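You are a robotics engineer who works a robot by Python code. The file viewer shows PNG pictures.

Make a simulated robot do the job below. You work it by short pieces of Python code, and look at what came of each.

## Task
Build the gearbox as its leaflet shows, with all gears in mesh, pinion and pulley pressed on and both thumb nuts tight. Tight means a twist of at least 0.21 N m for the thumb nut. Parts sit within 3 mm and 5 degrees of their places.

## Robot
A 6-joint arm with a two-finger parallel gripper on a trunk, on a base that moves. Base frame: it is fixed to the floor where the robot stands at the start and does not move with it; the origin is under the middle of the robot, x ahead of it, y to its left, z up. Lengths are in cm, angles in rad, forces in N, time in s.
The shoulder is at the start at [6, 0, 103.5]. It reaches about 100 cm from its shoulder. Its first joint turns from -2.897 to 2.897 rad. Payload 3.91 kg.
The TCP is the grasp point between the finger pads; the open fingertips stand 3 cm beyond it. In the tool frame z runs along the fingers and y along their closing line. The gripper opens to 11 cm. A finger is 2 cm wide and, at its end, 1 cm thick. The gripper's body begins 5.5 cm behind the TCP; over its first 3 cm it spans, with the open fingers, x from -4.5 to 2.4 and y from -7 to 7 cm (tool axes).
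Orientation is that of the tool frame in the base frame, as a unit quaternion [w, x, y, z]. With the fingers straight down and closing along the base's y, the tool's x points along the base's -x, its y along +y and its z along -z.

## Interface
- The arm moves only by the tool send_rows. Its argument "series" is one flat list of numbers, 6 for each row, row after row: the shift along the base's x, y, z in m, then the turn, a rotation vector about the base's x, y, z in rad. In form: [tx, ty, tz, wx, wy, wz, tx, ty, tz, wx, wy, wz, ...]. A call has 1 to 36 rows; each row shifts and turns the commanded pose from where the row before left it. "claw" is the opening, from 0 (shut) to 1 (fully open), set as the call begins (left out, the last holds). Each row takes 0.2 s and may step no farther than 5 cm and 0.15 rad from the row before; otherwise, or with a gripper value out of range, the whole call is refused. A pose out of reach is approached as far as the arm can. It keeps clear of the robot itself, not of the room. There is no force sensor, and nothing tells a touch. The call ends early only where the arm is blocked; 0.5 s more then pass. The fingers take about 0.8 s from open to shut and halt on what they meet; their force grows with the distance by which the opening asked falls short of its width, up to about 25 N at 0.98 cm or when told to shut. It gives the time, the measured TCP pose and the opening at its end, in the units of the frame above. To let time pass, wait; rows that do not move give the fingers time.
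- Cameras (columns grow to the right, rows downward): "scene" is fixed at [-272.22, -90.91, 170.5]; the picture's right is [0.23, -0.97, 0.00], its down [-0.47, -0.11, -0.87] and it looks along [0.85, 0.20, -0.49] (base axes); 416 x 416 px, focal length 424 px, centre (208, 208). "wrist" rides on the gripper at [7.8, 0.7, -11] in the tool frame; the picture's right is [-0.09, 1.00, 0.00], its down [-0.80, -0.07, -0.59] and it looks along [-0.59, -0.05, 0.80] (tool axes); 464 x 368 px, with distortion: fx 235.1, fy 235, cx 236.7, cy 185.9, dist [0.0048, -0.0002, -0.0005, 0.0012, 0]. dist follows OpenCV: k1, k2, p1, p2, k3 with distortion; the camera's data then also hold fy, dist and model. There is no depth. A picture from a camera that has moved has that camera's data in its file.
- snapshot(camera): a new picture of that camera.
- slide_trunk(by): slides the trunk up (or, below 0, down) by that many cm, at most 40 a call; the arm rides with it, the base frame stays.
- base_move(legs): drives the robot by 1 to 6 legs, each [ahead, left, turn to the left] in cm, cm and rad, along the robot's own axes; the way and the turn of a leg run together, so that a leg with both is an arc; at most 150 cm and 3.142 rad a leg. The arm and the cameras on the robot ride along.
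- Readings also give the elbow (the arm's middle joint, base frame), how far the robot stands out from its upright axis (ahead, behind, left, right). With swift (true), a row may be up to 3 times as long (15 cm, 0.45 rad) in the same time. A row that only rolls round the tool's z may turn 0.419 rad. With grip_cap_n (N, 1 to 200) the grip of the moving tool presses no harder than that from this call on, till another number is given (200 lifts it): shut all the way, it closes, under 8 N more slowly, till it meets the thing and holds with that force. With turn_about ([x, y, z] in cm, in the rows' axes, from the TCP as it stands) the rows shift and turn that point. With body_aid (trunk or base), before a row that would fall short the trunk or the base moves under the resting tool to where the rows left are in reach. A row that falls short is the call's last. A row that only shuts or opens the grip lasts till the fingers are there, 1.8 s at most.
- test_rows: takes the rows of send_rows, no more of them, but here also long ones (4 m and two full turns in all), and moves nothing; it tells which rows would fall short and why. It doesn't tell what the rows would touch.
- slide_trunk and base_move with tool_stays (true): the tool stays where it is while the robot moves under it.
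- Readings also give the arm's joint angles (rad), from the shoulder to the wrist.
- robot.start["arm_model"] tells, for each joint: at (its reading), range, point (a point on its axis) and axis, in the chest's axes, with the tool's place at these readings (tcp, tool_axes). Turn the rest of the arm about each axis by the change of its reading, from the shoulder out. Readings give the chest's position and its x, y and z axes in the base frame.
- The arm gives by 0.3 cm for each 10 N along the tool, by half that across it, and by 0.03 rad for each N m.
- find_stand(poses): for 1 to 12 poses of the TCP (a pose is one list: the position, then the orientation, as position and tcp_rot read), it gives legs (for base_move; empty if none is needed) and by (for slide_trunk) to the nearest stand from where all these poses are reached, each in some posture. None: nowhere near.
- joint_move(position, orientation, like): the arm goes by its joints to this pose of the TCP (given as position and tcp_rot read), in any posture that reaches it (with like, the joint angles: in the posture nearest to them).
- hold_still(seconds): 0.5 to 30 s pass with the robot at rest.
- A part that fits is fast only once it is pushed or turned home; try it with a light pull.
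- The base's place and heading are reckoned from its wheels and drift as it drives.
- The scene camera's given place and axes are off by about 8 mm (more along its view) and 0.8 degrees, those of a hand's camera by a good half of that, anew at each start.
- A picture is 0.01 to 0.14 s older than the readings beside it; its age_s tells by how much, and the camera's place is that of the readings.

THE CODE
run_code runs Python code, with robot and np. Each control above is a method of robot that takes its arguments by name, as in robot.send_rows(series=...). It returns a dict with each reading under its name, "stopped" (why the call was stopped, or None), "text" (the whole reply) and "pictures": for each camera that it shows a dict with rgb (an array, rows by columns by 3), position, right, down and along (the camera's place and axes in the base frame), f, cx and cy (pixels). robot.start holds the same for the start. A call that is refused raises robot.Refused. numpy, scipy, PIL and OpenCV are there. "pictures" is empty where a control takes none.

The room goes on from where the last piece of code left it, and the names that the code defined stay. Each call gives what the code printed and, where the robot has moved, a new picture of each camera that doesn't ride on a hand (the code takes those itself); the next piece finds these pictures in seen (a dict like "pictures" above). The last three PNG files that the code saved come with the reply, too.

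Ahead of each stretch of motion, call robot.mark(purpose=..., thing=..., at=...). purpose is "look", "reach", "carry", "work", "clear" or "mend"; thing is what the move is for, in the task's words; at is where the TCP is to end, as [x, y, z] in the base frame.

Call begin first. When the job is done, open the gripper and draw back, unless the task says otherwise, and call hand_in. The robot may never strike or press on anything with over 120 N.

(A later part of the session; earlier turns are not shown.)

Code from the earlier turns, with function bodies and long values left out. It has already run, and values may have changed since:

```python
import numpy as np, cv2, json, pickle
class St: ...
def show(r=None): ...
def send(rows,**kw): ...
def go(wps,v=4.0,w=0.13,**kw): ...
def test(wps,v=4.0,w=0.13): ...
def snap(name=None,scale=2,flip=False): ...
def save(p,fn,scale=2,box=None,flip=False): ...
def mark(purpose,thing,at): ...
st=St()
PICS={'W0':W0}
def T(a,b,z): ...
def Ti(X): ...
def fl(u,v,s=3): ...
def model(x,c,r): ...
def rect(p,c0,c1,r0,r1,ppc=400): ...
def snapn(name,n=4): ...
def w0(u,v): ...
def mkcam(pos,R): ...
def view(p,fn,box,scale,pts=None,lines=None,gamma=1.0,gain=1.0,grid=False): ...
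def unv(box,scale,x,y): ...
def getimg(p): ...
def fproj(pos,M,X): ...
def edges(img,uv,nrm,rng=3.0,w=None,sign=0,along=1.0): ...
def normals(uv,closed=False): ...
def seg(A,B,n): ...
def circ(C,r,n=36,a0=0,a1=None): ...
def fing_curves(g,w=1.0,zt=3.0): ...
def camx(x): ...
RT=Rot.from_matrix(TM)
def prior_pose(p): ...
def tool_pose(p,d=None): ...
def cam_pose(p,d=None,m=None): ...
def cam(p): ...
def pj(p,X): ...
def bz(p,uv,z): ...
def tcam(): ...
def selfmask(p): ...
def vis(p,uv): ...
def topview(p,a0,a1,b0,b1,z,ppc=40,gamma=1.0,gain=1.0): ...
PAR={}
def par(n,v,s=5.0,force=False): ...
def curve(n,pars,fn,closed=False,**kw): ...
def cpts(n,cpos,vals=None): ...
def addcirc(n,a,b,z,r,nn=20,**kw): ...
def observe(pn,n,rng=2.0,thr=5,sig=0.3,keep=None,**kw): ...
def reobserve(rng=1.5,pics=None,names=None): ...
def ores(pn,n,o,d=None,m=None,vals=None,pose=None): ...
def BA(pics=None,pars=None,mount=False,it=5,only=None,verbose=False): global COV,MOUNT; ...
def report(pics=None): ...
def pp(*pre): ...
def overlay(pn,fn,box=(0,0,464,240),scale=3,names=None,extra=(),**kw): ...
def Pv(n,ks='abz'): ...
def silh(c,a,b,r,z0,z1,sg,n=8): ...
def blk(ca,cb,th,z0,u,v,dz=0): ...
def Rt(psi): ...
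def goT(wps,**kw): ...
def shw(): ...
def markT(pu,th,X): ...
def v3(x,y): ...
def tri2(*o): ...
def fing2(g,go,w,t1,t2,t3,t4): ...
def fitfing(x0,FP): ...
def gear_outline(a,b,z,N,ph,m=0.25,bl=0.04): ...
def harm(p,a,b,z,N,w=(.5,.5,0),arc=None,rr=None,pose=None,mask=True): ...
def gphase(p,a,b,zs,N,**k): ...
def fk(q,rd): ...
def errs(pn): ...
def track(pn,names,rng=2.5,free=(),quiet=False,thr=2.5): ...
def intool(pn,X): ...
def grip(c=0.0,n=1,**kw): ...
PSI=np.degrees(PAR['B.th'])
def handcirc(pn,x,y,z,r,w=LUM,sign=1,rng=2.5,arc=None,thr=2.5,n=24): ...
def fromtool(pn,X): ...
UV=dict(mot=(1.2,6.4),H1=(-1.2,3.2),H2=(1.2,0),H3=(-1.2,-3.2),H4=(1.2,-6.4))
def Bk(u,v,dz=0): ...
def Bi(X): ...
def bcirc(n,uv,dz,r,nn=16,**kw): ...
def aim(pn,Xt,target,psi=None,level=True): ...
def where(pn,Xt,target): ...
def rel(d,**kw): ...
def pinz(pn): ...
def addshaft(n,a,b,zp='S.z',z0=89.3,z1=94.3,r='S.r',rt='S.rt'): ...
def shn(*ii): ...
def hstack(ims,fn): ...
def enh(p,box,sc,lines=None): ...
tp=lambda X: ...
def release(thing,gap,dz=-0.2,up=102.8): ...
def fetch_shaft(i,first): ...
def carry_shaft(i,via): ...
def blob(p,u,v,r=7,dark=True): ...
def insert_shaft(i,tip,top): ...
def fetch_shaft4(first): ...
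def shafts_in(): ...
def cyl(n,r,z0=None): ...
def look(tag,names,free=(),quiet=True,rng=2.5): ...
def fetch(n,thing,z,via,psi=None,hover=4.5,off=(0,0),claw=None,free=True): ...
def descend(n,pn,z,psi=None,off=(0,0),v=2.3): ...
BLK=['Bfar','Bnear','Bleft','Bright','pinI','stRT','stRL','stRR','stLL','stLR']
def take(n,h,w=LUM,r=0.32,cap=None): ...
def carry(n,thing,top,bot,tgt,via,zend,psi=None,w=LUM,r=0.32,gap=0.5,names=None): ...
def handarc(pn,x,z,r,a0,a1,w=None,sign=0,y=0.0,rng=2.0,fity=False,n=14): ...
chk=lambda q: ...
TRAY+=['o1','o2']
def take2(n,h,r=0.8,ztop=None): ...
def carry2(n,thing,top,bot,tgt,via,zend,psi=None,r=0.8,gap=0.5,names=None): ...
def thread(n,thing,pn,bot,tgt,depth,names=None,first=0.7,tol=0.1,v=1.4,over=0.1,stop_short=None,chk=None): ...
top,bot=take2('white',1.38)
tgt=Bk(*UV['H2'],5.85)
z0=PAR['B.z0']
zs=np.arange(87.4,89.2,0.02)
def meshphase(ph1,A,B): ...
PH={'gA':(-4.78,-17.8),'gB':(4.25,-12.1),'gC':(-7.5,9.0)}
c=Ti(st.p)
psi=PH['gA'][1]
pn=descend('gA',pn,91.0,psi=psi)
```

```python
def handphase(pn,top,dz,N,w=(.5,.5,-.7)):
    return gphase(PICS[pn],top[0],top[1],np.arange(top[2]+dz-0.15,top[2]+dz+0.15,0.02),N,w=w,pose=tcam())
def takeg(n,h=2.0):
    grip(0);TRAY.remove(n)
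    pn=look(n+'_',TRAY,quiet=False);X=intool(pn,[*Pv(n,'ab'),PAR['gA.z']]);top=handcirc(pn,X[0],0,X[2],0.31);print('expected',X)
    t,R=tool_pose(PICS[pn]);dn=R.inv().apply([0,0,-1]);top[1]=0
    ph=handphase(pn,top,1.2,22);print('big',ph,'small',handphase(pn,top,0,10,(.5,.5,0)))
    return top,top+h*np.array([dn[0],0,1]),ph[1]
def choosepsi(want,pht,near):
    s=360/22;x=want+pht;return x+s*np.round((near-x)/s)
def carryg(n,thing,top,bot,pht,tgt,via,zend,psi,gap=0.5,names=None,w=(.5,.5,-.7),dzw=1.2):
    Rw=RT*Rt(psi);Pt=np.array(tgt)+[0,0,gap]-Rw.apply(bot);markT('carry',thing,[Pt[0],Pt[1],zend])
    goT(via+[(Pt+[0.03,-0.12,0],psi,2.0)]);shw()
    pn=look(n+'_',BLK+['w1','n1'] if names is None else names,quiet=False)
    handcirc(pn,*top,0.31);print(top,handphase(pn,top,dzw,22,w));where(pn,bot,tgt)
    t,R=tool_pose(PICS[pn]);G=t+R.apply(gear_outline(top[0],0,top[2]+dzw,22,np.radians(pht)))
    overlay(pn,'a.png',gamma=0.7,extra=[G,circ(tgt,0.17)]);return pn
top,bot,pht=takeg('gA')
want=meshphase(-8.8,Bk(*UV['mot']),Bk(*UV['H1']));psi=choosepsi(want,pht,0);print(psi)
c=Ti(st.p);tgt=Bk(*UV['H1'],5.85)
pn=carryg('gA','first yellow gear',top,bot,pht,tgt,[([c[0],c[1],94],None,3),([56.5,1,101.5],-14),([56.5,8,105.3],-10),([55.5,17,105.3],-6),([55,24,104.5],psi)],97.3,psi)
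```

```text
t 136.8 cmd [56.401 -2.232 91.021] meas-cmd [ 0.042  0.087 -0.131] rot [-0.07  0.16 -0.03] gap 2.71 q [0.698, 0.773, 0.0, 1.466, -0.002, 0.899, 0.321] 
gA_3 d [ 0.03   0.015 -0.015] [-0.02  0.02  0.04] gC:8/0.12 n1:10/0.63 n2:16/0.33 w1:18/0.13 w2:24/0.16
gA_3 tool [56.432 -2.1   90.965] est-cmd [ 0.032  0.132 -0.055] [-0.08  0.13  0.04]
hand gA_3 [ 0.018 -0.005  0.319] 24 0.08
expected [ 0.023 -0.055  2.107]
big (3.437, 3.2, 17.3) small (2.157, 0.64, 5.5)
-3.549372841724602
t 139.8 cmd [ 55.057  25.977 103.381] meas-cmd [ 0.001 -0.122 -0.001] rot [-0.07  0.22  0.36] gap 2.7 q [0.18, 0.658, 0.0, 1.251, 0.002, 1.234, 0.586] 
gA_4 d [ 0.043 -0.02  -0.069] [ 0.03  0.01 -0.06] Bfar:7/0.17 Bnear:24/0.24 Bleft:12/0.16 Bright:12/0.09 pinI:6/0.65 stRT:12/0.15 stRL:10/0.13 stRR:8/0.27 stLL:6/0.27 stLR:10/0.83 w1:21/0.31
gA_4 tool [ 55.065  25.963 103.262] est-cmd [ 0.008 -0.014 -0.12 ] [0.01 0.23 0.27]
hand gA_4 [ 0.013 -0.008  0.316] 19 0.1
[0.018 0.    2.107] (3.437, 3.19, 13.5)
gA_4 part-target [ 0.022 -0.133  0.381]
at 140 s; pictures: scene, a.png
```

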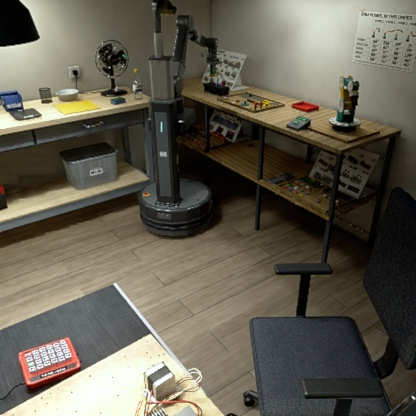

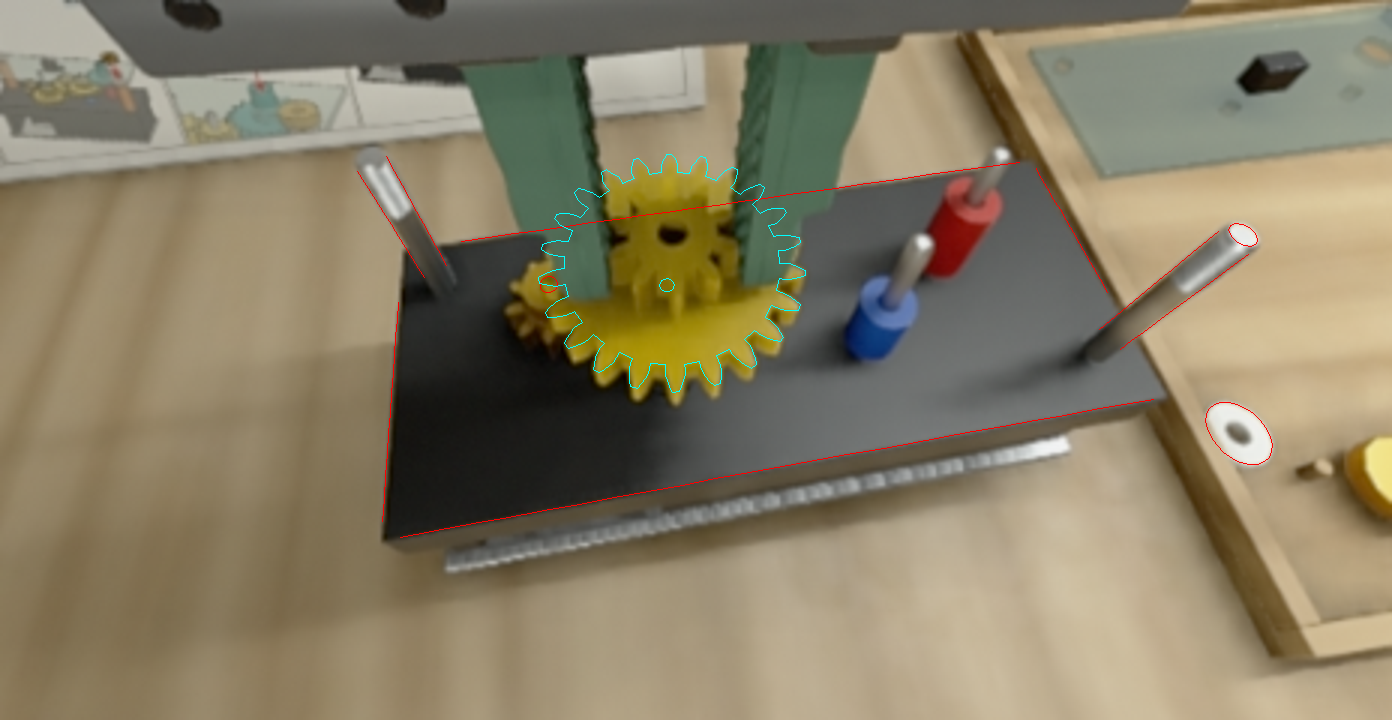

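```python
BLK2=[k for k in BLK if k!='pinI']+['w1']
chk=lambda q:abs(handcirc(q,*top,0.31)[0]-top[0])<0.07
pn=thread('gA','first yellow gear',pn,bot,tgt,5.55,names=BLK2,stop_short=1.25,chk=chk)
def meshview(pn,top,pht,prev,ph1,zprev,dzw=1.2,box=(150,80,330,240)):
    t,R=tool_pose(PICS[pn]);G=t+R.apply(gear_outline(top[0],0,top[2]+dzw,22,np.radians(pht)))
    overlay(pn,'a.png',box,6,gamma=0.7,names=[],extra=[G,gear_outline(prev[0],prev[1],zprev,10,np.radians(ph1))])
    x=R.apply([np.cos(np.radians(pht)),np.sin(np.radians(pht)),0]);s=360/22;print('phase now',(np.degrees(np.arctan2(x[1],x[0]))+s/2)%s-s/2)
meshview(pn,top,pht,Bk(*UV['mot']),-8.8,z0+1.3);print(want)
```

```text
gA_5 part-target [ 0.064 -0.048  0.195]
t 141.2 cmd [ 54.991  26.143 102.256] meas-cmd [-0.004  0.071 -0.036] rot [-0.07  0.22  0.21] gap 2.7 q [0.175, 0.67, 0.0, 1.264, 0.002, 1.21, 0.592] 
gA_6 part-target [-0.016  0.125 -0.653]
hand gA_6 [ 0.019 -0.002  0.311] 19 0.41
t 142.4 cmd [55.002 26.056 98.609] meas-cmd [ 0.005  0.228 -0.029] rot [-0.07  0.22  0.21] gap 2.7 q [0.175, 0.714, 0.0, 1.307, 0.002, 1.122, 0.593] 
gA_7 d [ 0.006 -0.048 -0.008] [ 0.01 -0.03  0.01] Bfar:10/0.33 Bnear:23/0.22 Bleft:12/0.07 Bright:12/0.08 stRL:9/0.11 stRR:8/0.15 stLL:6/0.25 stLR:6/0.53 w1:18/0.22
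gA_7 tool [54.949 26.179 98.536] est-cmd [-0.052  0.123 -0.073] [-0.    0.13  0.21]
gA_7 part-target [-0.087  0.082  1.205]
phase now -6.543256890786543
-6.749372841724602
at 142 s; pictures: scene, a.png
```

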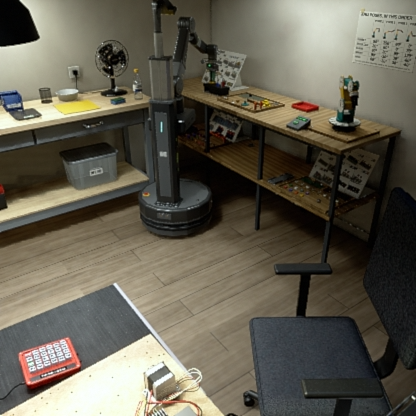

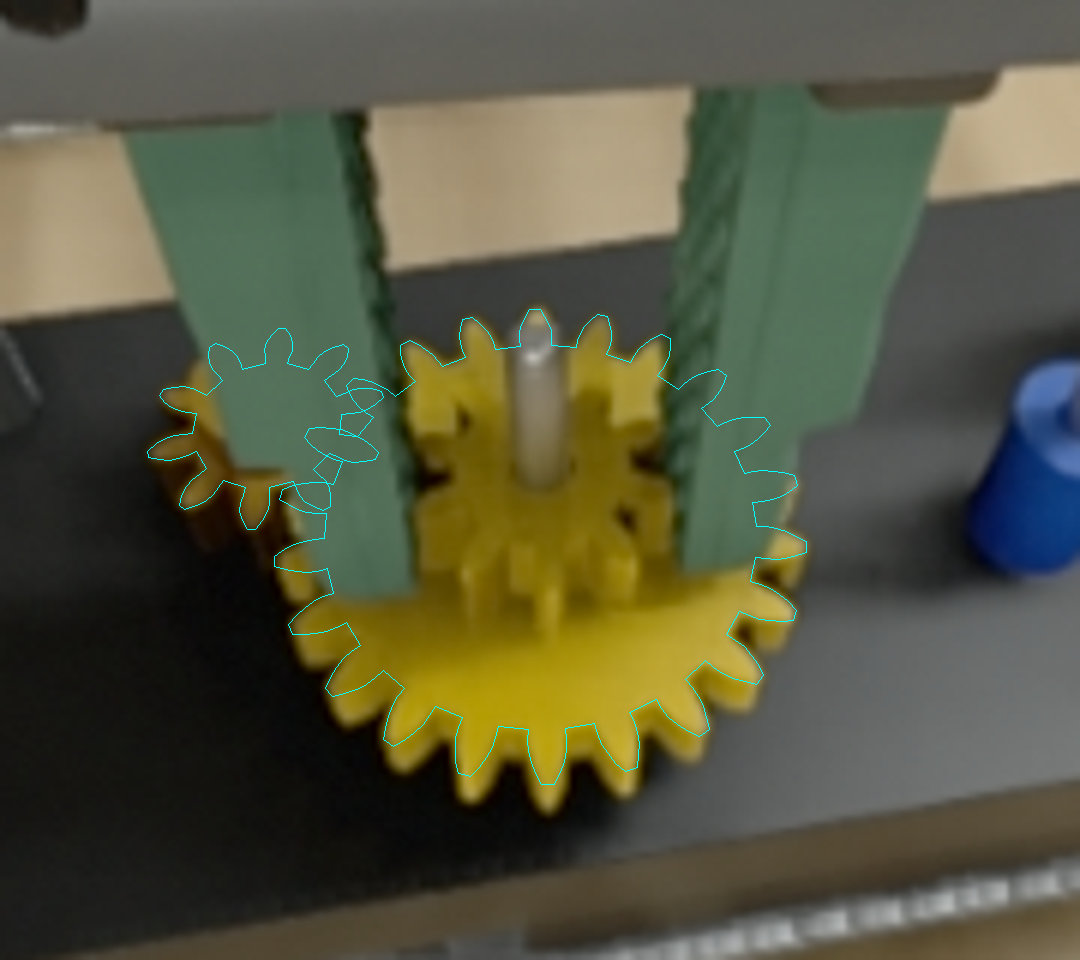

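```python
def mesh_in(n,pn,bot,seat,names,k=0.9):
    d=where(pn,bot,seat);c=Ti(st.p)-[d[0]*k,d[1]*k,0]
    goT([(c-[0,0,0.08],None,0.3),(c-[0,0,d[2]-0.6],None,0.25)]);shw()
    pn=look(n+'_',names);d=where(pn,bot,seat)
    if d[2]>0.8: print('teeth butt');return pn
    rel([-d[0]*0.6,-d[1]*0.6,-d[2]-0.1],v=0.3)
    pn=look(n+'_',names,quiet=False);d=where(pn,bot,seat);return pn
pn=mesh_in('gA',pn,bot,Bk(*UV['H1'],0.3),BLK2)
meshview(pn,top,pht,Bk(*UV['mot']),-8.8,z0+1.3)
```

```text
gA_7 part-target [-0.087  0.082  1.205]
t 143.5 cmd [55.08  25.982 98.004] meas-cmd [ 0.044 -0.019 -0.144] rot [-0.07  0.22  0.21] gap 2.7 q [0.178, 0.723, 0.0, 1.311, 0.002, 1.11, 0.588] 
gA_8 part-target [ 0.031 -0.059  0.527]
t 144.6 cmd [55.061 26.018 97.377] meas-cmd [-0.016  0.129 -0.047] rot [-0.15  0.07  0.21] gap 2.7 q [0.176, 0.73, 0.0, 1.316, 0.002, 1.096, 0.592] 
gA_9 d [ 0.05   0.045 -0.014] [ 0.08 -0.01 -0.01] Bfar:11/0.38 Bnear:23/0.20 Bleft:12/0.11 Bright:12/0.12 stRL:7/0.12 stRR:6/0.21 stLL:5/0.19 stLR:5/0.48 w1:9/0.45
gA_9 tool [55.039 26.18  97.361] est-cmd [-0.022  0.162 -0.016] [-0.    0.08  0.18]
gA_9 part-target [0.006 0.083 0.029]
phase now -6.570673702342978
at 145 s; pictures: scene, a.png
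```

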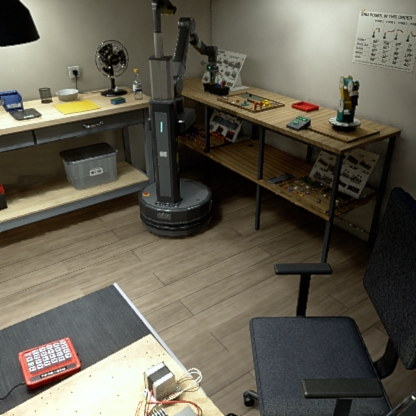

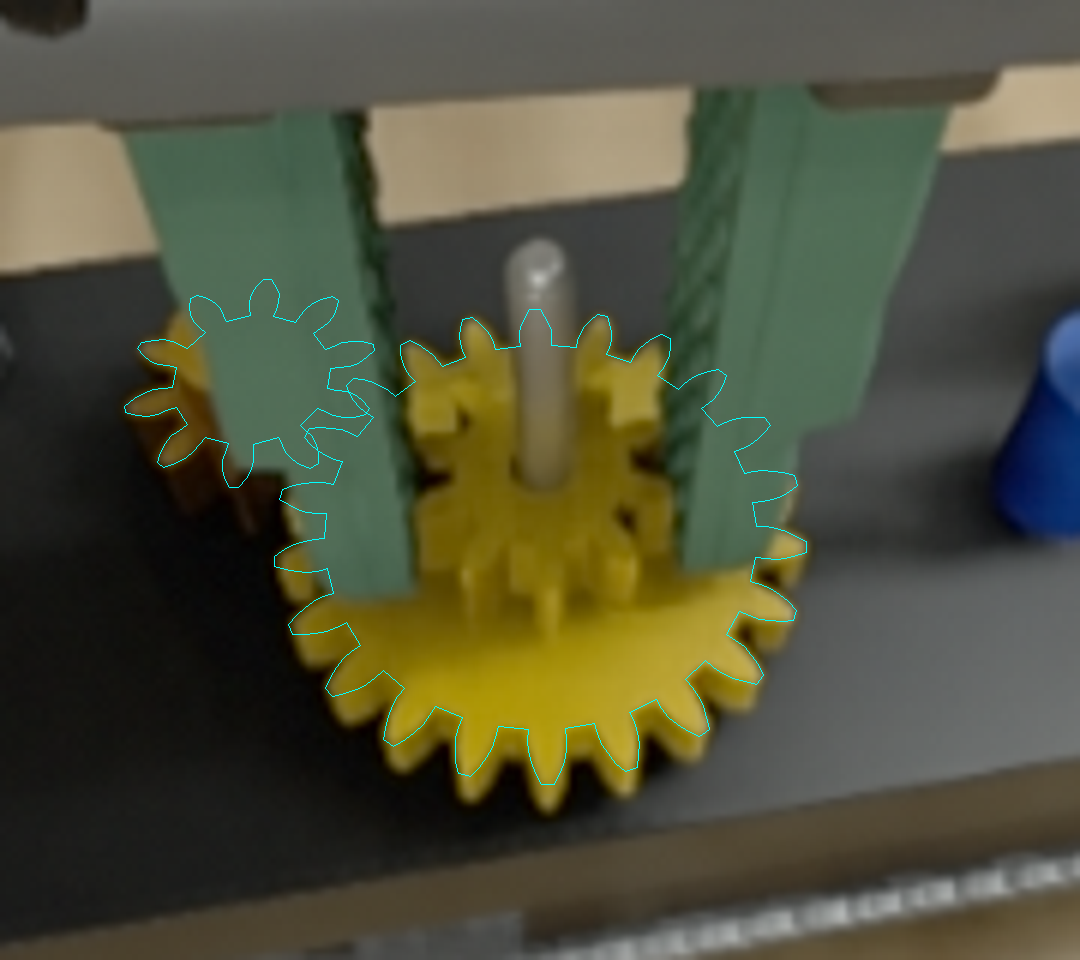

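```python
release('first yellow gear',3.6,dz=0);c=Ti(st.p)
psi=PH['gB'][1]
pn=fetch('gB','second yellow gear',91.0,[([c[0],c[1],102.3],None,2.6),([57,20,103.5],-4),([59.5,10,103.5],-6),([65.5,-18,99],-11)],psi=psi)
pn=descend('gB',pn,91.0,psi=psi)
```

```text
t 149.7 cmd [ 66.637 -22.669  95.5  ] meas-cmd [ 0.087  0.032 -0.08 ] rot [-0.11 -0.03 -0.02] gap 3.59 q [1.014, 1.007, 0.0, 0.84, -0.002, 1.292, -0.094] 
gB_1 d [0.013 0.026 0.081] [0.01 0.   0.01] gB:16/0.17 gC:16/0.08 rh2:6/0.17 rh3:16/0.27 rh4:16/0.14
gB_1 tool [ 66.672 -22.612  95.429] est-cmd [ 0.034  0.057 -0.071] [-0.09 -0.09  0.01]
t 150.5 cmd [ 66.532 -22.623  91.071] meas-cmd [ 0.066  0.102 -0.001] rot [-0.12  0.03 -0.01] gap 3.59 q [1.014, 1.054, 0.0, 0.876, -0.002, 1.211, -0.093] 
gB_2 d [-0.018  0.044  0.005] [0.04 0.01 0.05] gB:16/0.25 gC:16/0.20 rh2:7/0.23 rh3:16/0.39 rh4:16/0.32
gB_2 tool [ 66.534 -22.487  91.079] est-cmd [0.002 0.136 0.008] [-0.1   0.03  0.04]
Traceback (most recent call last):
  File "code69", line 5, in <module>
    pn=descend('gB',pn,91.0,psi=psi)
  File "code55", line 19, in descend
    pn=look(n+'_',TRAY,quiet=False);print('in tool',intool(pn,Pv(n)));overlay(pn,'a.png');return pn
                                                              ~~^^^
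KeyError: 'gB.z'
at 151 s; pictures: scene, b.png
```

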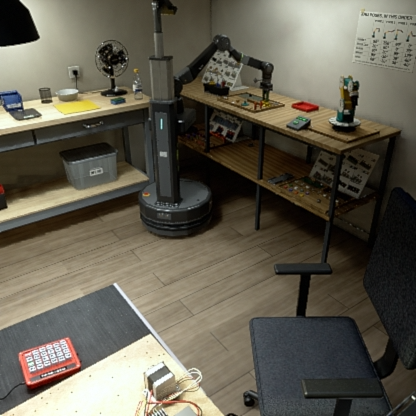

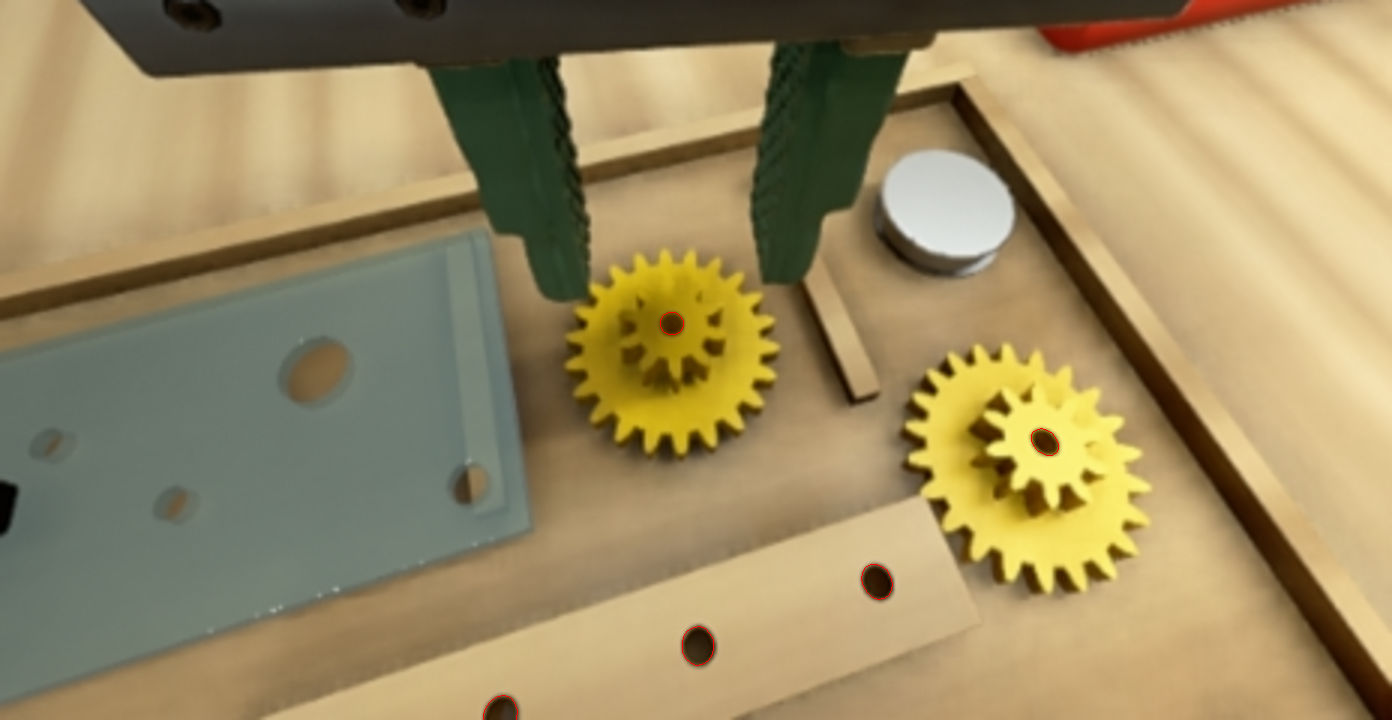

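```python
for g in['gB','gC']: par(g+'.z',PAR['gA.z'],1e-3)
print(intool('gB_2',Pv('gB')))
top,bot,pht=takeg('gB')
want=meshphase(-3.4,Bk(*UV['H1']),Bk(*UV['H2']));psi=choosepsi(want,pht,0);print(want,psi)
c=Ti(st.p);tgt=Bk(*UV['H2'],5.85)
pn=carryg('gB','second yellow gear',top,bot,pht,tgt,[([c[0],c[1],94],None,3),([65.5,-19,98],-11),([59.5,8,105],-4),([57.8,20,104.6],psi)],98.4,psi)
print(gphase(PICS[pn],*Bk(*UV['H1'])[:2],np.arange(z0+2.0,z0+2.6,0.02),10,arc=(150,90)),gphase(PICS[pn],*Bk(*UV['H1'])[:2],np.arange(z0+0.8,z0+1.4,0.02),22,w=(.5,.5,-.7),arc=(150,70)),z0)
```

```text
[-0.052 -0.069  2.221]
t 151.3 cmd [ 66.532 -22.623  91.071] meas-cmd [-0.016  0.045  0.029] rot [-0.15  0.14 -0.01] gap 2.67 q [1.014, 1.054, 0.0, 0.874, -0.002, 1.211, -0.093] 
gB_3 d [ 0.014  0.055 -0.004] [0.03 0.01 0.07] gC:16/0.15 rh2:8/0.26 rh3:16/0.37 rh4:16/0.32
gB_3 tool [ 66.505 -22.53   91.09 ] est-cmd [-0.027  0.093  0.019] [-0.13  0.1   0.06]
hand gB_3 [-0.069 -0.002  0.324] 24 0.13
expected [-0.074 -0.02   2.232]
big (3.462, 0.05, 19.2) small (2.082, 2.7, 3.9)
-0.12785241745106113 -0.07785241745106113
t 155.3 cmd [ 57.434  22.836 103.507] meas-cmd [ 0.095  0.013 -0.057] rot [ 0.01 -0.36  0.18] gap 2.66 q [0.248, 0.675, 0.0, 1.215, -0.003, 1.246, 0.461] 
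gB_4 d [-0.013  0.027 -0.003] [-0.06 -0.   -0.1 ] Bfar:18/0.49 Bnear:17/0.28 Bleft:12/0.06 Bright:10/0.38 pinI:16/0.13 stRT:12/0.16 stRL:9/0.15 stRR:6/0.44 stLL:10/0.60 stLR:9/0.31 w1:23/0.32
gB_4 tool [ 57.496  22.891 103.556] est-cmd [0.061 0.056 0.049] [-0.03 -0.36  0.12]
hand gB_4 [-0.004  0.032  0.267] 23 0.59
[-0.069  0.     2.232] (3.562, 0.21, 15.6)
gB_4 part-target [ 0.118 -0.066  0.55 ]
(95.345, -2.93, 15.5) (94.085, -6.67, 29.9) 92.92487534042903
at 155 s; pictures: scene, a.png
```

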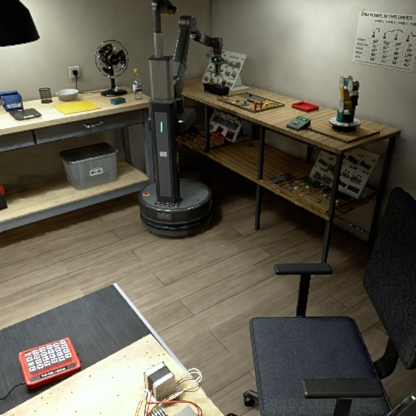

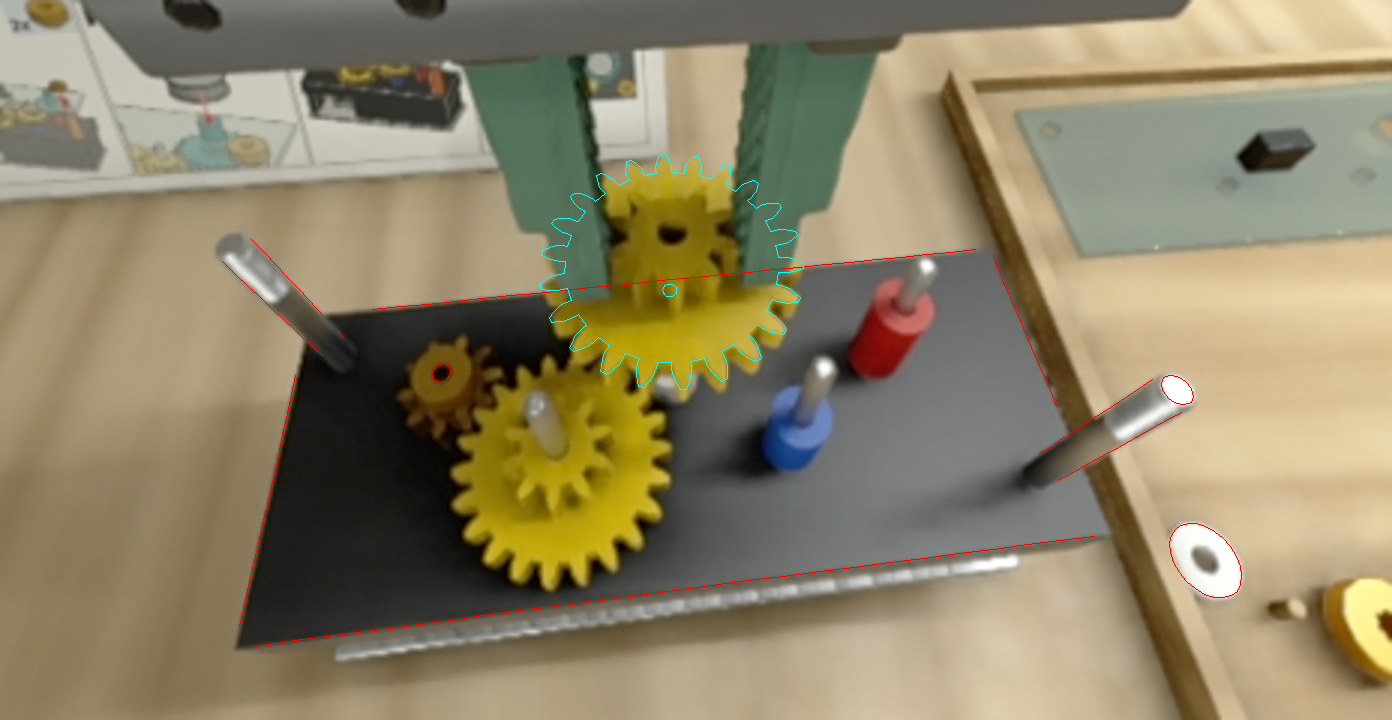

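```python
BLK3=BLK+['w1']
chk=lambda q:abs(handphase(q,top,1.2,22)[2])>8
pn=thread('gB','second yellow gear',pn,bot,tgt,4.45,names=BLK3,stop_short=1.2,chk=chk)
meshview(pn,top,pht,Bk(*UV['H1']),-3.4,z0+2.3,box=(150,50,330,210));print(want)
```

```text
gB_5 part-target [ 0.052 -0.041  0.121]
t 157.4 cmd [ 57.28   22.93  102.285] meas-cmd [-0.075  0.128  0.075] rot [ 0.08 -0.22 -0.07] gap 2.66 q [0.243, 0.686, 0.0, 1.234, -0.003, 1.218, 0.468] 
gB_6 part-target [-0.126  0.054 -0.651]
t 158.5 cmd [57.368 22.893 99.687] meas-cmd [-0.    -0.024  0.033] rot [ 0.08 -0.22 -0.07] gap 2.66 q [0.246, 0.716, 0.0, 1.264, -0.003, 1.159, 0.464] 
gB_7 d [ 0.036 -0.008  0.015] [-0.15 -0.02 -0.02] Bfar:12/0.48 Bnear:24/0.46 Bleft:12/0.07 Bright:12/0.49 pinI:16/0.11 stRT:12/0.11 stRL:10/0.22 stRR:10/0.32 stLL:8/0.81 stLR:10/0.44 w1:21/0.28
gB_7 tool [57.366 22.858 99.728] est-cmd [-0.002 -0.034  0.041] [-0.09 -0.21  0.  ]
gB_7 part-target [-0.023 -0.104  1.171]
phase now -0.12570588741822597
-0.12785241745106113
at 158 s; pictures: scene, a.png
```

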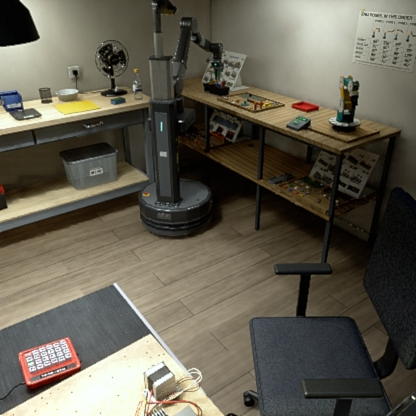

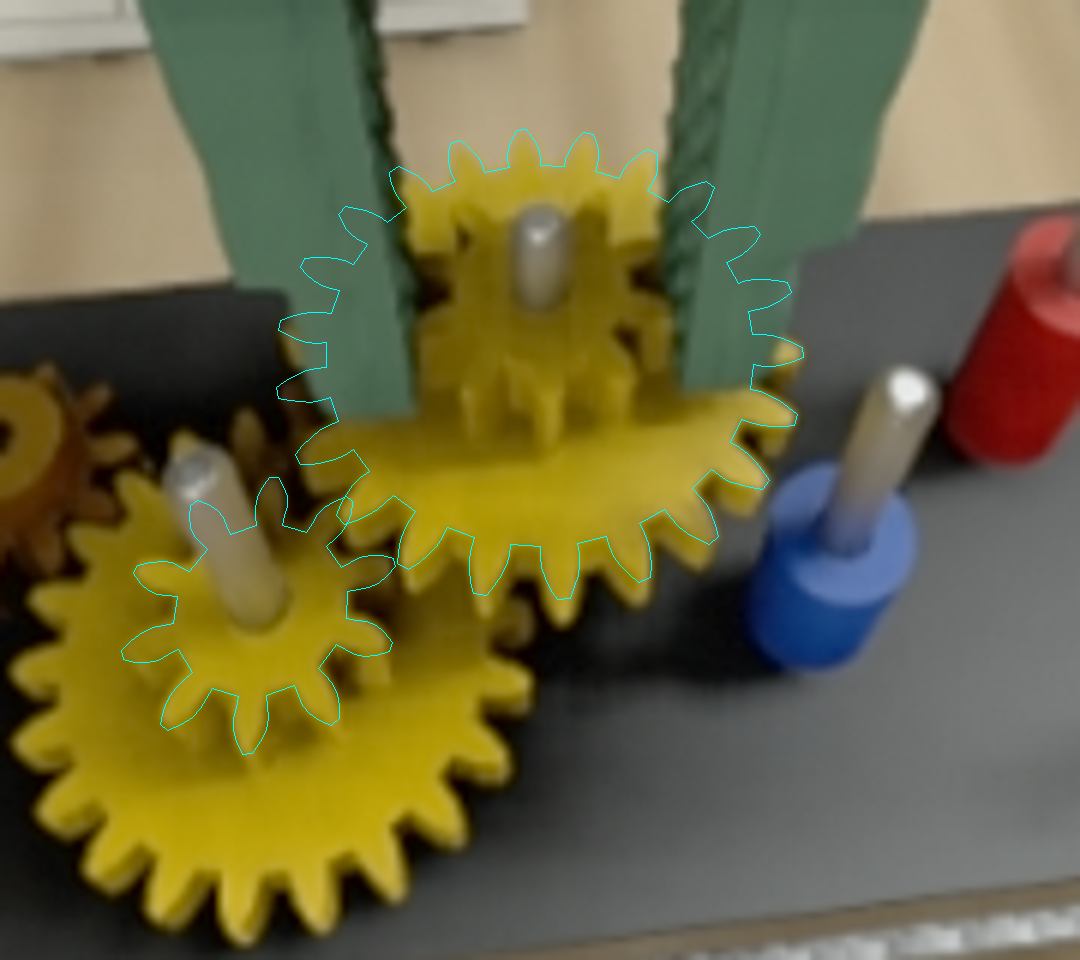

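```python
pn=mesh_in('gB',pn,bot,Bk(*UV['H2'],1.4),BLK3,k=0.65)
meshview(pn,top,pht,Bk(*UV['H1']),-3.4,z0+2.3,box=(150,50,330,210))
```

```text
gB_7 part-target [-0.023 -0.104  1.171]
t 159.4 cmd [57.383 22.96  99.116] meas-cmd [0.032 0.068 0.114] rot [-0.11 -0.04 -0.07] gap 2.66 q [0.244, 0.726, 0.0, 1.265, -0.003, 1.148, 0.468] 
gB_8 part-target [0.005 0.048 0.576]
t 160.2 cmd [57.38  22.931 98.44 ] meas-cmd [0.036 0.019 0.08 ] rot [ 0.08 -0.22 -0.07] gap 2.66 q [0.244, 0.731, 0.0, 1.274, -0.003, 1.133, 0.468] 
gB_9 d [-0.039 -0.045 -0.006] [-0.11  0.06  0.04] Bfar:11/0.34 Bnear:24/0.47 Bleft:12/0.10 Bright:12/0.18 pinI:16/0.10 stRT:8/0.14 stRL:10/0.22 stRR:10/0.32 stLL:7/0.75 stLR:9/0.24 w1:21/0.38
gB_9 tool [57.366 22.96  98.562] est-cmd [-0.015  0.029  0.122] [-0.12 -0.2  -0.01]
gB_9 part-target [-0.024 -0.004  0.006]
phase now -0.14014339990148095
at 160 s; pictures: scene, a.png
```

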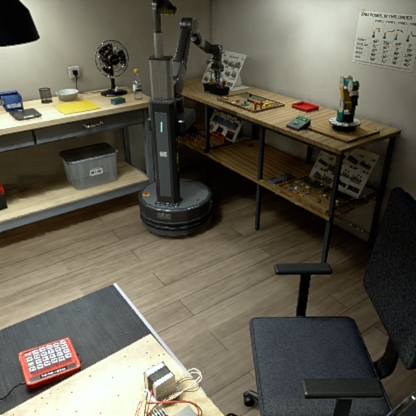

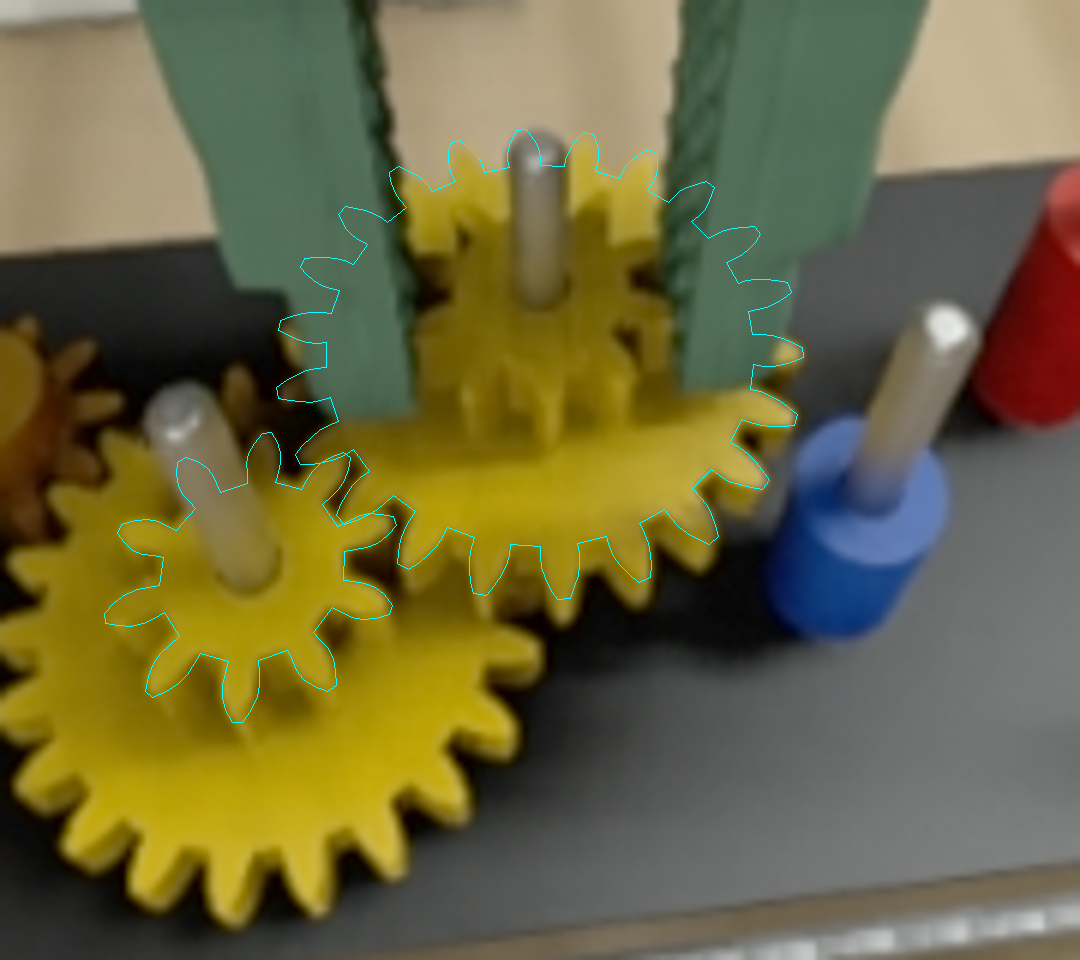

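```python
print(bz(PICS['gB_1'],v3(921,495),88.83),bz(PICS['gB_1'],v3(980,622),88.83),bz(PICS['gB_1'],v3(1205,375),88.0))
release('second yellow gear',3.5,dz=0);c=Ti(st.p)
psi=PH['gC'][1]
pn=fetch('gC','third yellow gear',91.0,[([c[0],c[1],102.3],None,2.6),([57.7,19,103.3],1),([58.5,9,103.3],2),([60.8,-26,99],8)],psi=psi)
```

```text
[ 60.925 -26.816  88.83 ] [ 58.396 -26.801  88.83 ] [ 61.422 -35.753  88.   ]
t 165.8 cmd [ 61.17 -30.3   95.5 ] meas-cmd [ 0.039 -0.04   0.1  ] rot [ 0.1  -0.21 -0.09] gap 3.46 q [1.152, 0.97, 0.0, 0.904, 0.003, 1.26, -0.6] 
gC_1 d [-0.04   0.085  0.042] [ 0.01 -0.02 -0.04] gC:16/0.14 rh1:10/0.10 rh2:16/0.10 rh3:16/0.08 rh4:16/0.12 o1:16/0.29
gC_1 tool [ 61.193 -30.196  95.635] est-cmd [0.023 0.104 0.135] [ 0.1  -0.27 -0.15]
at 166 s; pictures: scene, b.png
```

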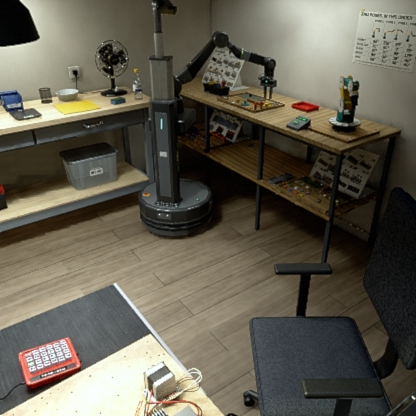

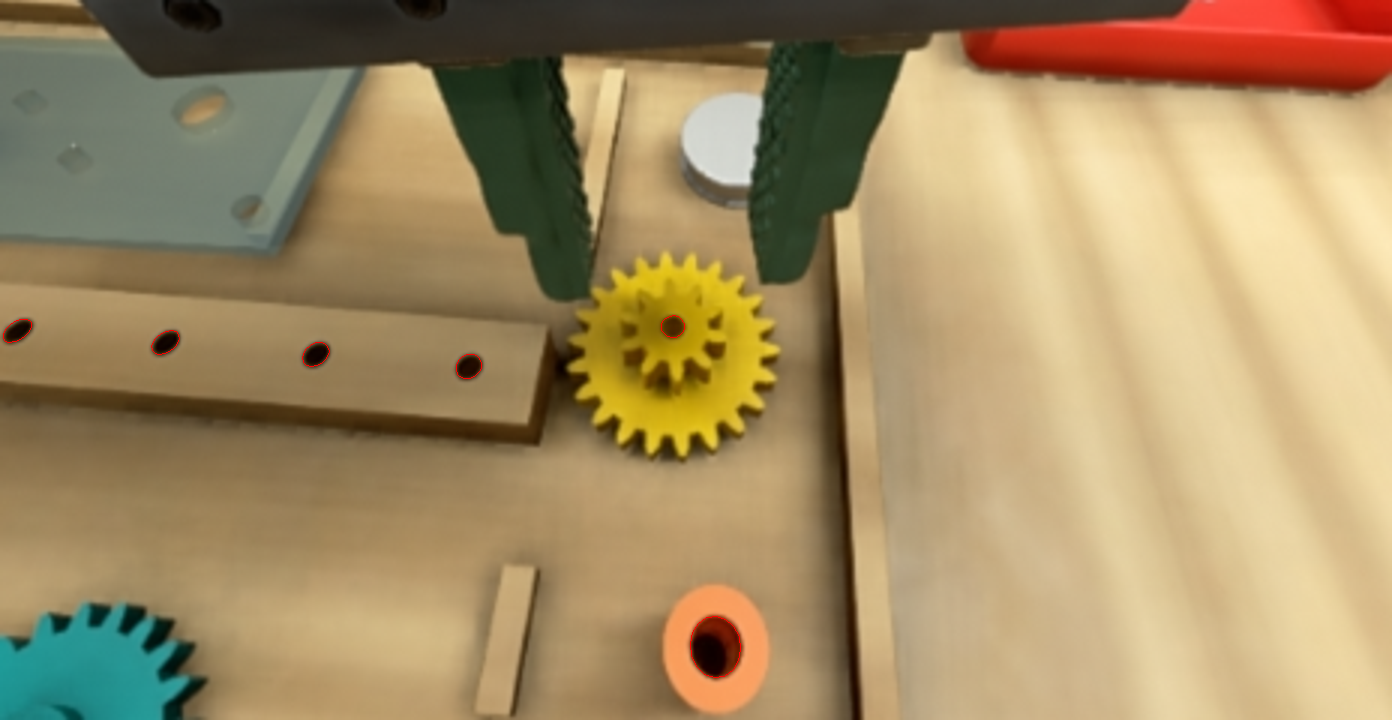

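```python
pn=descend('gC',pn,91.0,psi=psi)
X=intool(pn,Pv('gC'))
if abs(X[1])<0.2 and abs(X[0])<0.3:
    top,bot,pht=takeg('gC')
    want=meshphase(-0.1,Bk(*UV['H2']),Bk(*UV['H3']));psi=choosepsi(want,pht,3);print(want,psi)
    c=Ti(st.p);tgt=Bk(*UV['H3'],5.85)
    pn=carryg('gC','third yellow gear',top,bot,pht,tgt,[([c[0],c[1],94.5],None,2),([60.5,-26,98.5],8),([56.5,7,105.5],psi),([55.3,17.5,105.3],psi)],99.5,psi)
    print(gphase(PICS[pn],*Bk(*UV['H1'])[:2],np.arange(z0+0.8,z0+1.4,0.02),22,w=(.5,.5,-.7),arc=(150,70)))
```

```text
t 166.8 cmd [ 61.078 -30.306  90.865] meas-cmd [0.158 0.212 0.055] rot [-0.26 -0.32 -0.24] gap 3.46 q [1.148, 1.025, 0.0, 0.944, -0.005, 1.169, -0.593] 
gC_2 d [-0.014  0.046 -0.003] [ 0.03 -0.03 -0.05] gC:16/0.17 rh2:16/0.10 rh3:16/0.18 rh4:16/0.14 o1:16/0.38
gC_2 tool [ 61.088 -30.116  90.906] est-cmd [0.01  0.19  0.041] [-0.16 -0.3  -0.3 ]
in tool [ 0.001 -0.078  2.048]
t 167.6 cmd [ 61.078 -30.306  90.865] meas-cmd [-0.074  0.145 -0.015] rot [-0.21 -0.16 -0.24] gap 2.69 q [1.15, 1.025, 0.0, 0.944, -0.005, 1.169, -0.595] 
gC_3 d [0.053 0.025 0.013] [ 0.02 -0.04 -0.03] rh2:16/0.13 rh3:16/0.12 rh4:16/0.13 o1:16/0.33
gC_3 tool [ 61.041 -30.173  90.864] est-cmd [-0.037  0.133 -0.002] [-0.1  -0.26 -0.3 ]
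hand gC_3 [-0.058  0.001  0.321] 24 0.1
expected [-0.057 -0.03   2.005]
big (3.235, -0.02, 21.6) small (1.855, 0.05, 2.5)
5.659718067366237 5.639718067366237
t 172.3 cmd [ 55.127  19.574 103.28 ] meas-cmd [ 0.001 -0.1   -0.05 ] rot [ 0.   -0.   -0.06] gap 2.68 q [0.286, 0.613, 0.0, 1.328, 0.0, 1.199, 0.326] 
gC_4 d [-0.039  0.059  0.064] [ 0.02 -0.03 -0.04] Bfar:8/0.13 Bnear:24/0.32 Bleft:12/0.09 Bright:12/0.29 pinI:16/0.19 stRT:12/0.23 stRL:9/0.15 stRR:5/0.47 stLL:10/0.64 stLR:6/0.41 w1:24/0.20 n1:16/0.19
gC_4 tool [ 55.114  19.531 103.308] est-cmd [-0.012 -0.043  0.028] [ 0.05 -0.09 -0.1 ]
hand gC_4 [0.015 0.04  0.257] 23 0.68
[-0.058  0.     2.005] (3.335, 0.27, 17.9)
gC_4 part-target [ 0.024 -0.159  0.528]
(94.005, -6.66, 17.1)
at 172 s; pictures: scene, a.png
```

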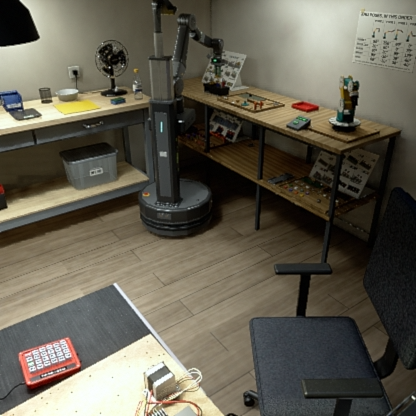

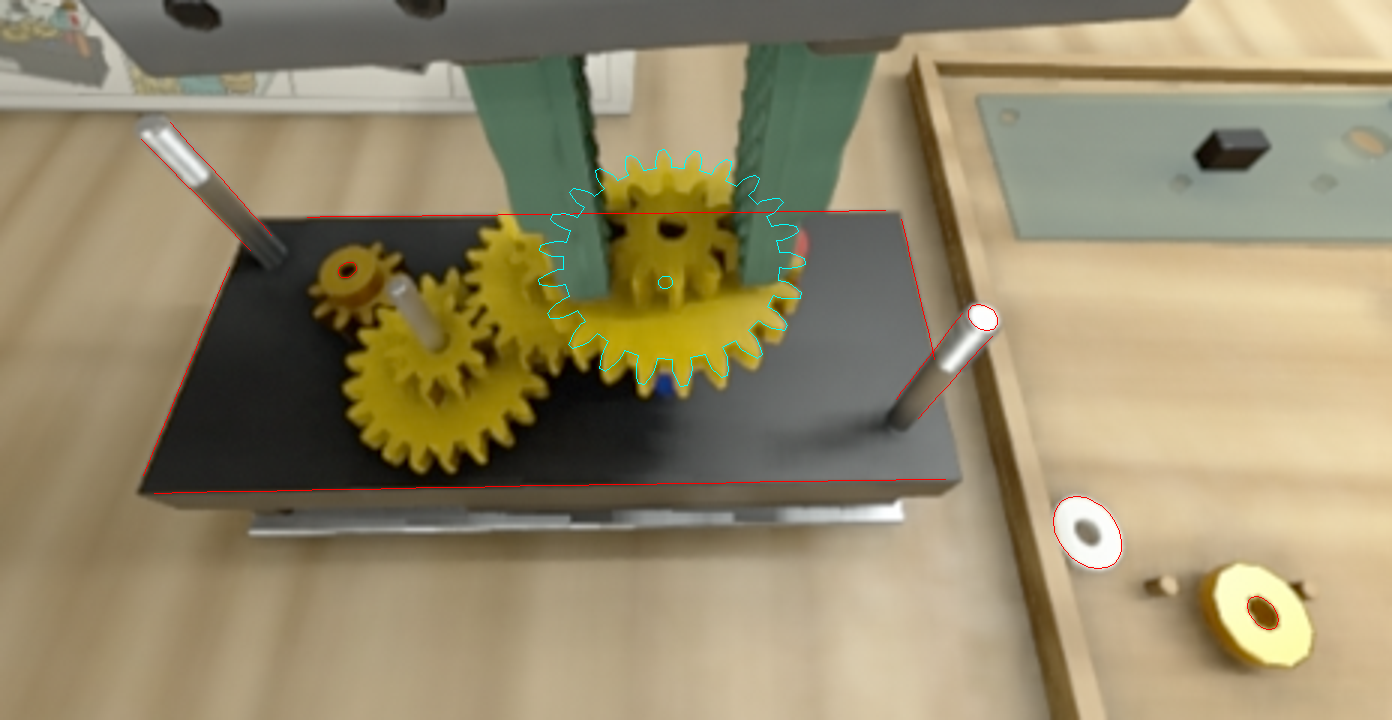

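```python
def thread(n,thing,pn,bot,tgt,depth,names=None,first=0.7,tol=0.11,v=1.4,over=0.1,stop_short=None,chk=None):
    names=BLK+['w1','n1'] if names is None else names
    markT('work',thing,[tgt[0],tgt[1],tgt[2]-depth+bot[2]])
    d=where(pn,bot,tgt);c=Ti(st.p);goT([(c-[d[0]*0.75,d[1]*0.75,d[2]-0.17],None)],v=1)
    pn=look(n+'_',names);d=where(pn,bot,tgt)
    if np.hypot(d[0],d[1])>tol:
        rel([-d[0]*0.6,-d[1]*0.6,0.1-d[2]]);pn=look(n+'_',names);d=where(pn,bot,tgt)
        if np.hypot(d[0],d[1])>tol: print('off');return pn,False
    rel([-d[0]*0.5,-d[1]*0.5,-d[2]-first],v=0.3)
    pn=look(n+'_',names);d=where(pn,bot,tgt)
    if d[2]>-first+0.22: print('blocked');return pn,False
    if chk is not None and not chk(pn): print('shifted in hand');return pn,False
    dz=-depth-d[2]+(-over if stop_short is None else stop_short)
    c=Ti(st.p)-[d[0]*0.5,d[1]*0.5,0];goT([(c+[0,0,min(0,dz+0.5)],None,v),(c+[0,0,dz],None,0.5)]);shw()
    pn=look(n+'_',names,quiet=False);d=where(pn,bot,np.array(tgt)-[0,0,depth]);return pn,True
pn,ok=thread('gC','third yellow gear',pn,bot,tgt,3.35,names=BLK3,stop_short=1.3,chk=chk)
if ok: pn=mesh_in('gC',pn,bot,Bk(*UV['H3'],2.5),BLK3,k=0.65)
meshview(pn,top,pht,Bk(*UV['H2']),-0.1,z0+3.4,box=(150,70,330,230))
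```

```text
gC_4 part-target [ 0.024 -0.159  0.528]
gC_5 part-target [0.009 0.008 0.207]
t 173.9 cmd [ 55.104  19.689 102.015] meas-cmd [-0.071  0.033  0.085] rot [ 0.   -0.   -0.06] gap 2.68 q [0.281, 0.625, 0.0, 1.346, 0.0, 1.169, 0.33] 
gC_6 part-target [-0.062  0.047 -0.691]
t 174.6 cmd [ 55.135  19.666 100.657] meas-cmd [ 0.105  0.076 -0.077] rot [ 0.   -0.   -0.21] gap 2.68 q [0.283, 0.646, 0.0, 1.36, 0.0, 1.134, 0.33] 
gC_7 d [ 0.008 -0.033 -0.013] [-0.02 -0.01  0.02] Bfar:10/0.63 Bnear:24/0.37 Bleft:12/0.08 Bright:11/0.10 pinI:16/0.16 stRT:12/0.12 stRL:10/0.54 stRR:10/0.52 stLL:8/0.65 stLR:5/0.40 w1:24/0.30
gC_7 tool [ 55.127  19.723 100.586] est-cmd [-0.008  0.057 -0.07 ] [ 0.03 -0.07 -0.11]
gC_7 part-target [0.035 0.03  1.156]
gC_7 part-target [0.035 0.03  1.156]
t 175.5 cmd [ 55.113  19.646 100.1  ] meas-cmd [ 0.098 -0.022 -0.02 ] rot [ 0.   -0.   -0.21] gap 2.68 q [0.284, 0.653, 0.0, 1.365, 0.0, 1.122, 0.328] 
gC_8 part-target [ 0.063 -0.047  0.602]
t 176.4 cmd [55.075 19.674 99.398] meas-cmd [-0.1   -0.068  0.152] rot [ 0.   -0.   -0.21] gap 2.69 q [0.283, 0.656, 0.0, 1.377, 0.0, 1.107, 0.33] 
gC_9 d [ 0.033 -0.033 -0.08 ] [-0.   -0.01  0.01] Bfar:12/0.10 Bnear:24/0.25 Bleft:12/0.08 Bright:12/0.13 pinI:16/0.16 stRT:11/0.13 stRL:10/0.21 stRR:10/0.43 stLL:6/0.22 stLR:4/0.39 w1:24/0.35
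gC_9 tool [54.991 19.661 99.469] est-cmd [-0.084 -0.013  0.071] [ 0.01 -0.07 -0.12]
gC_9 part-target [-0.101 -0.032  0.039]
phase now 5.542825855373453
at 176 s; pictures: scene, a.png
```

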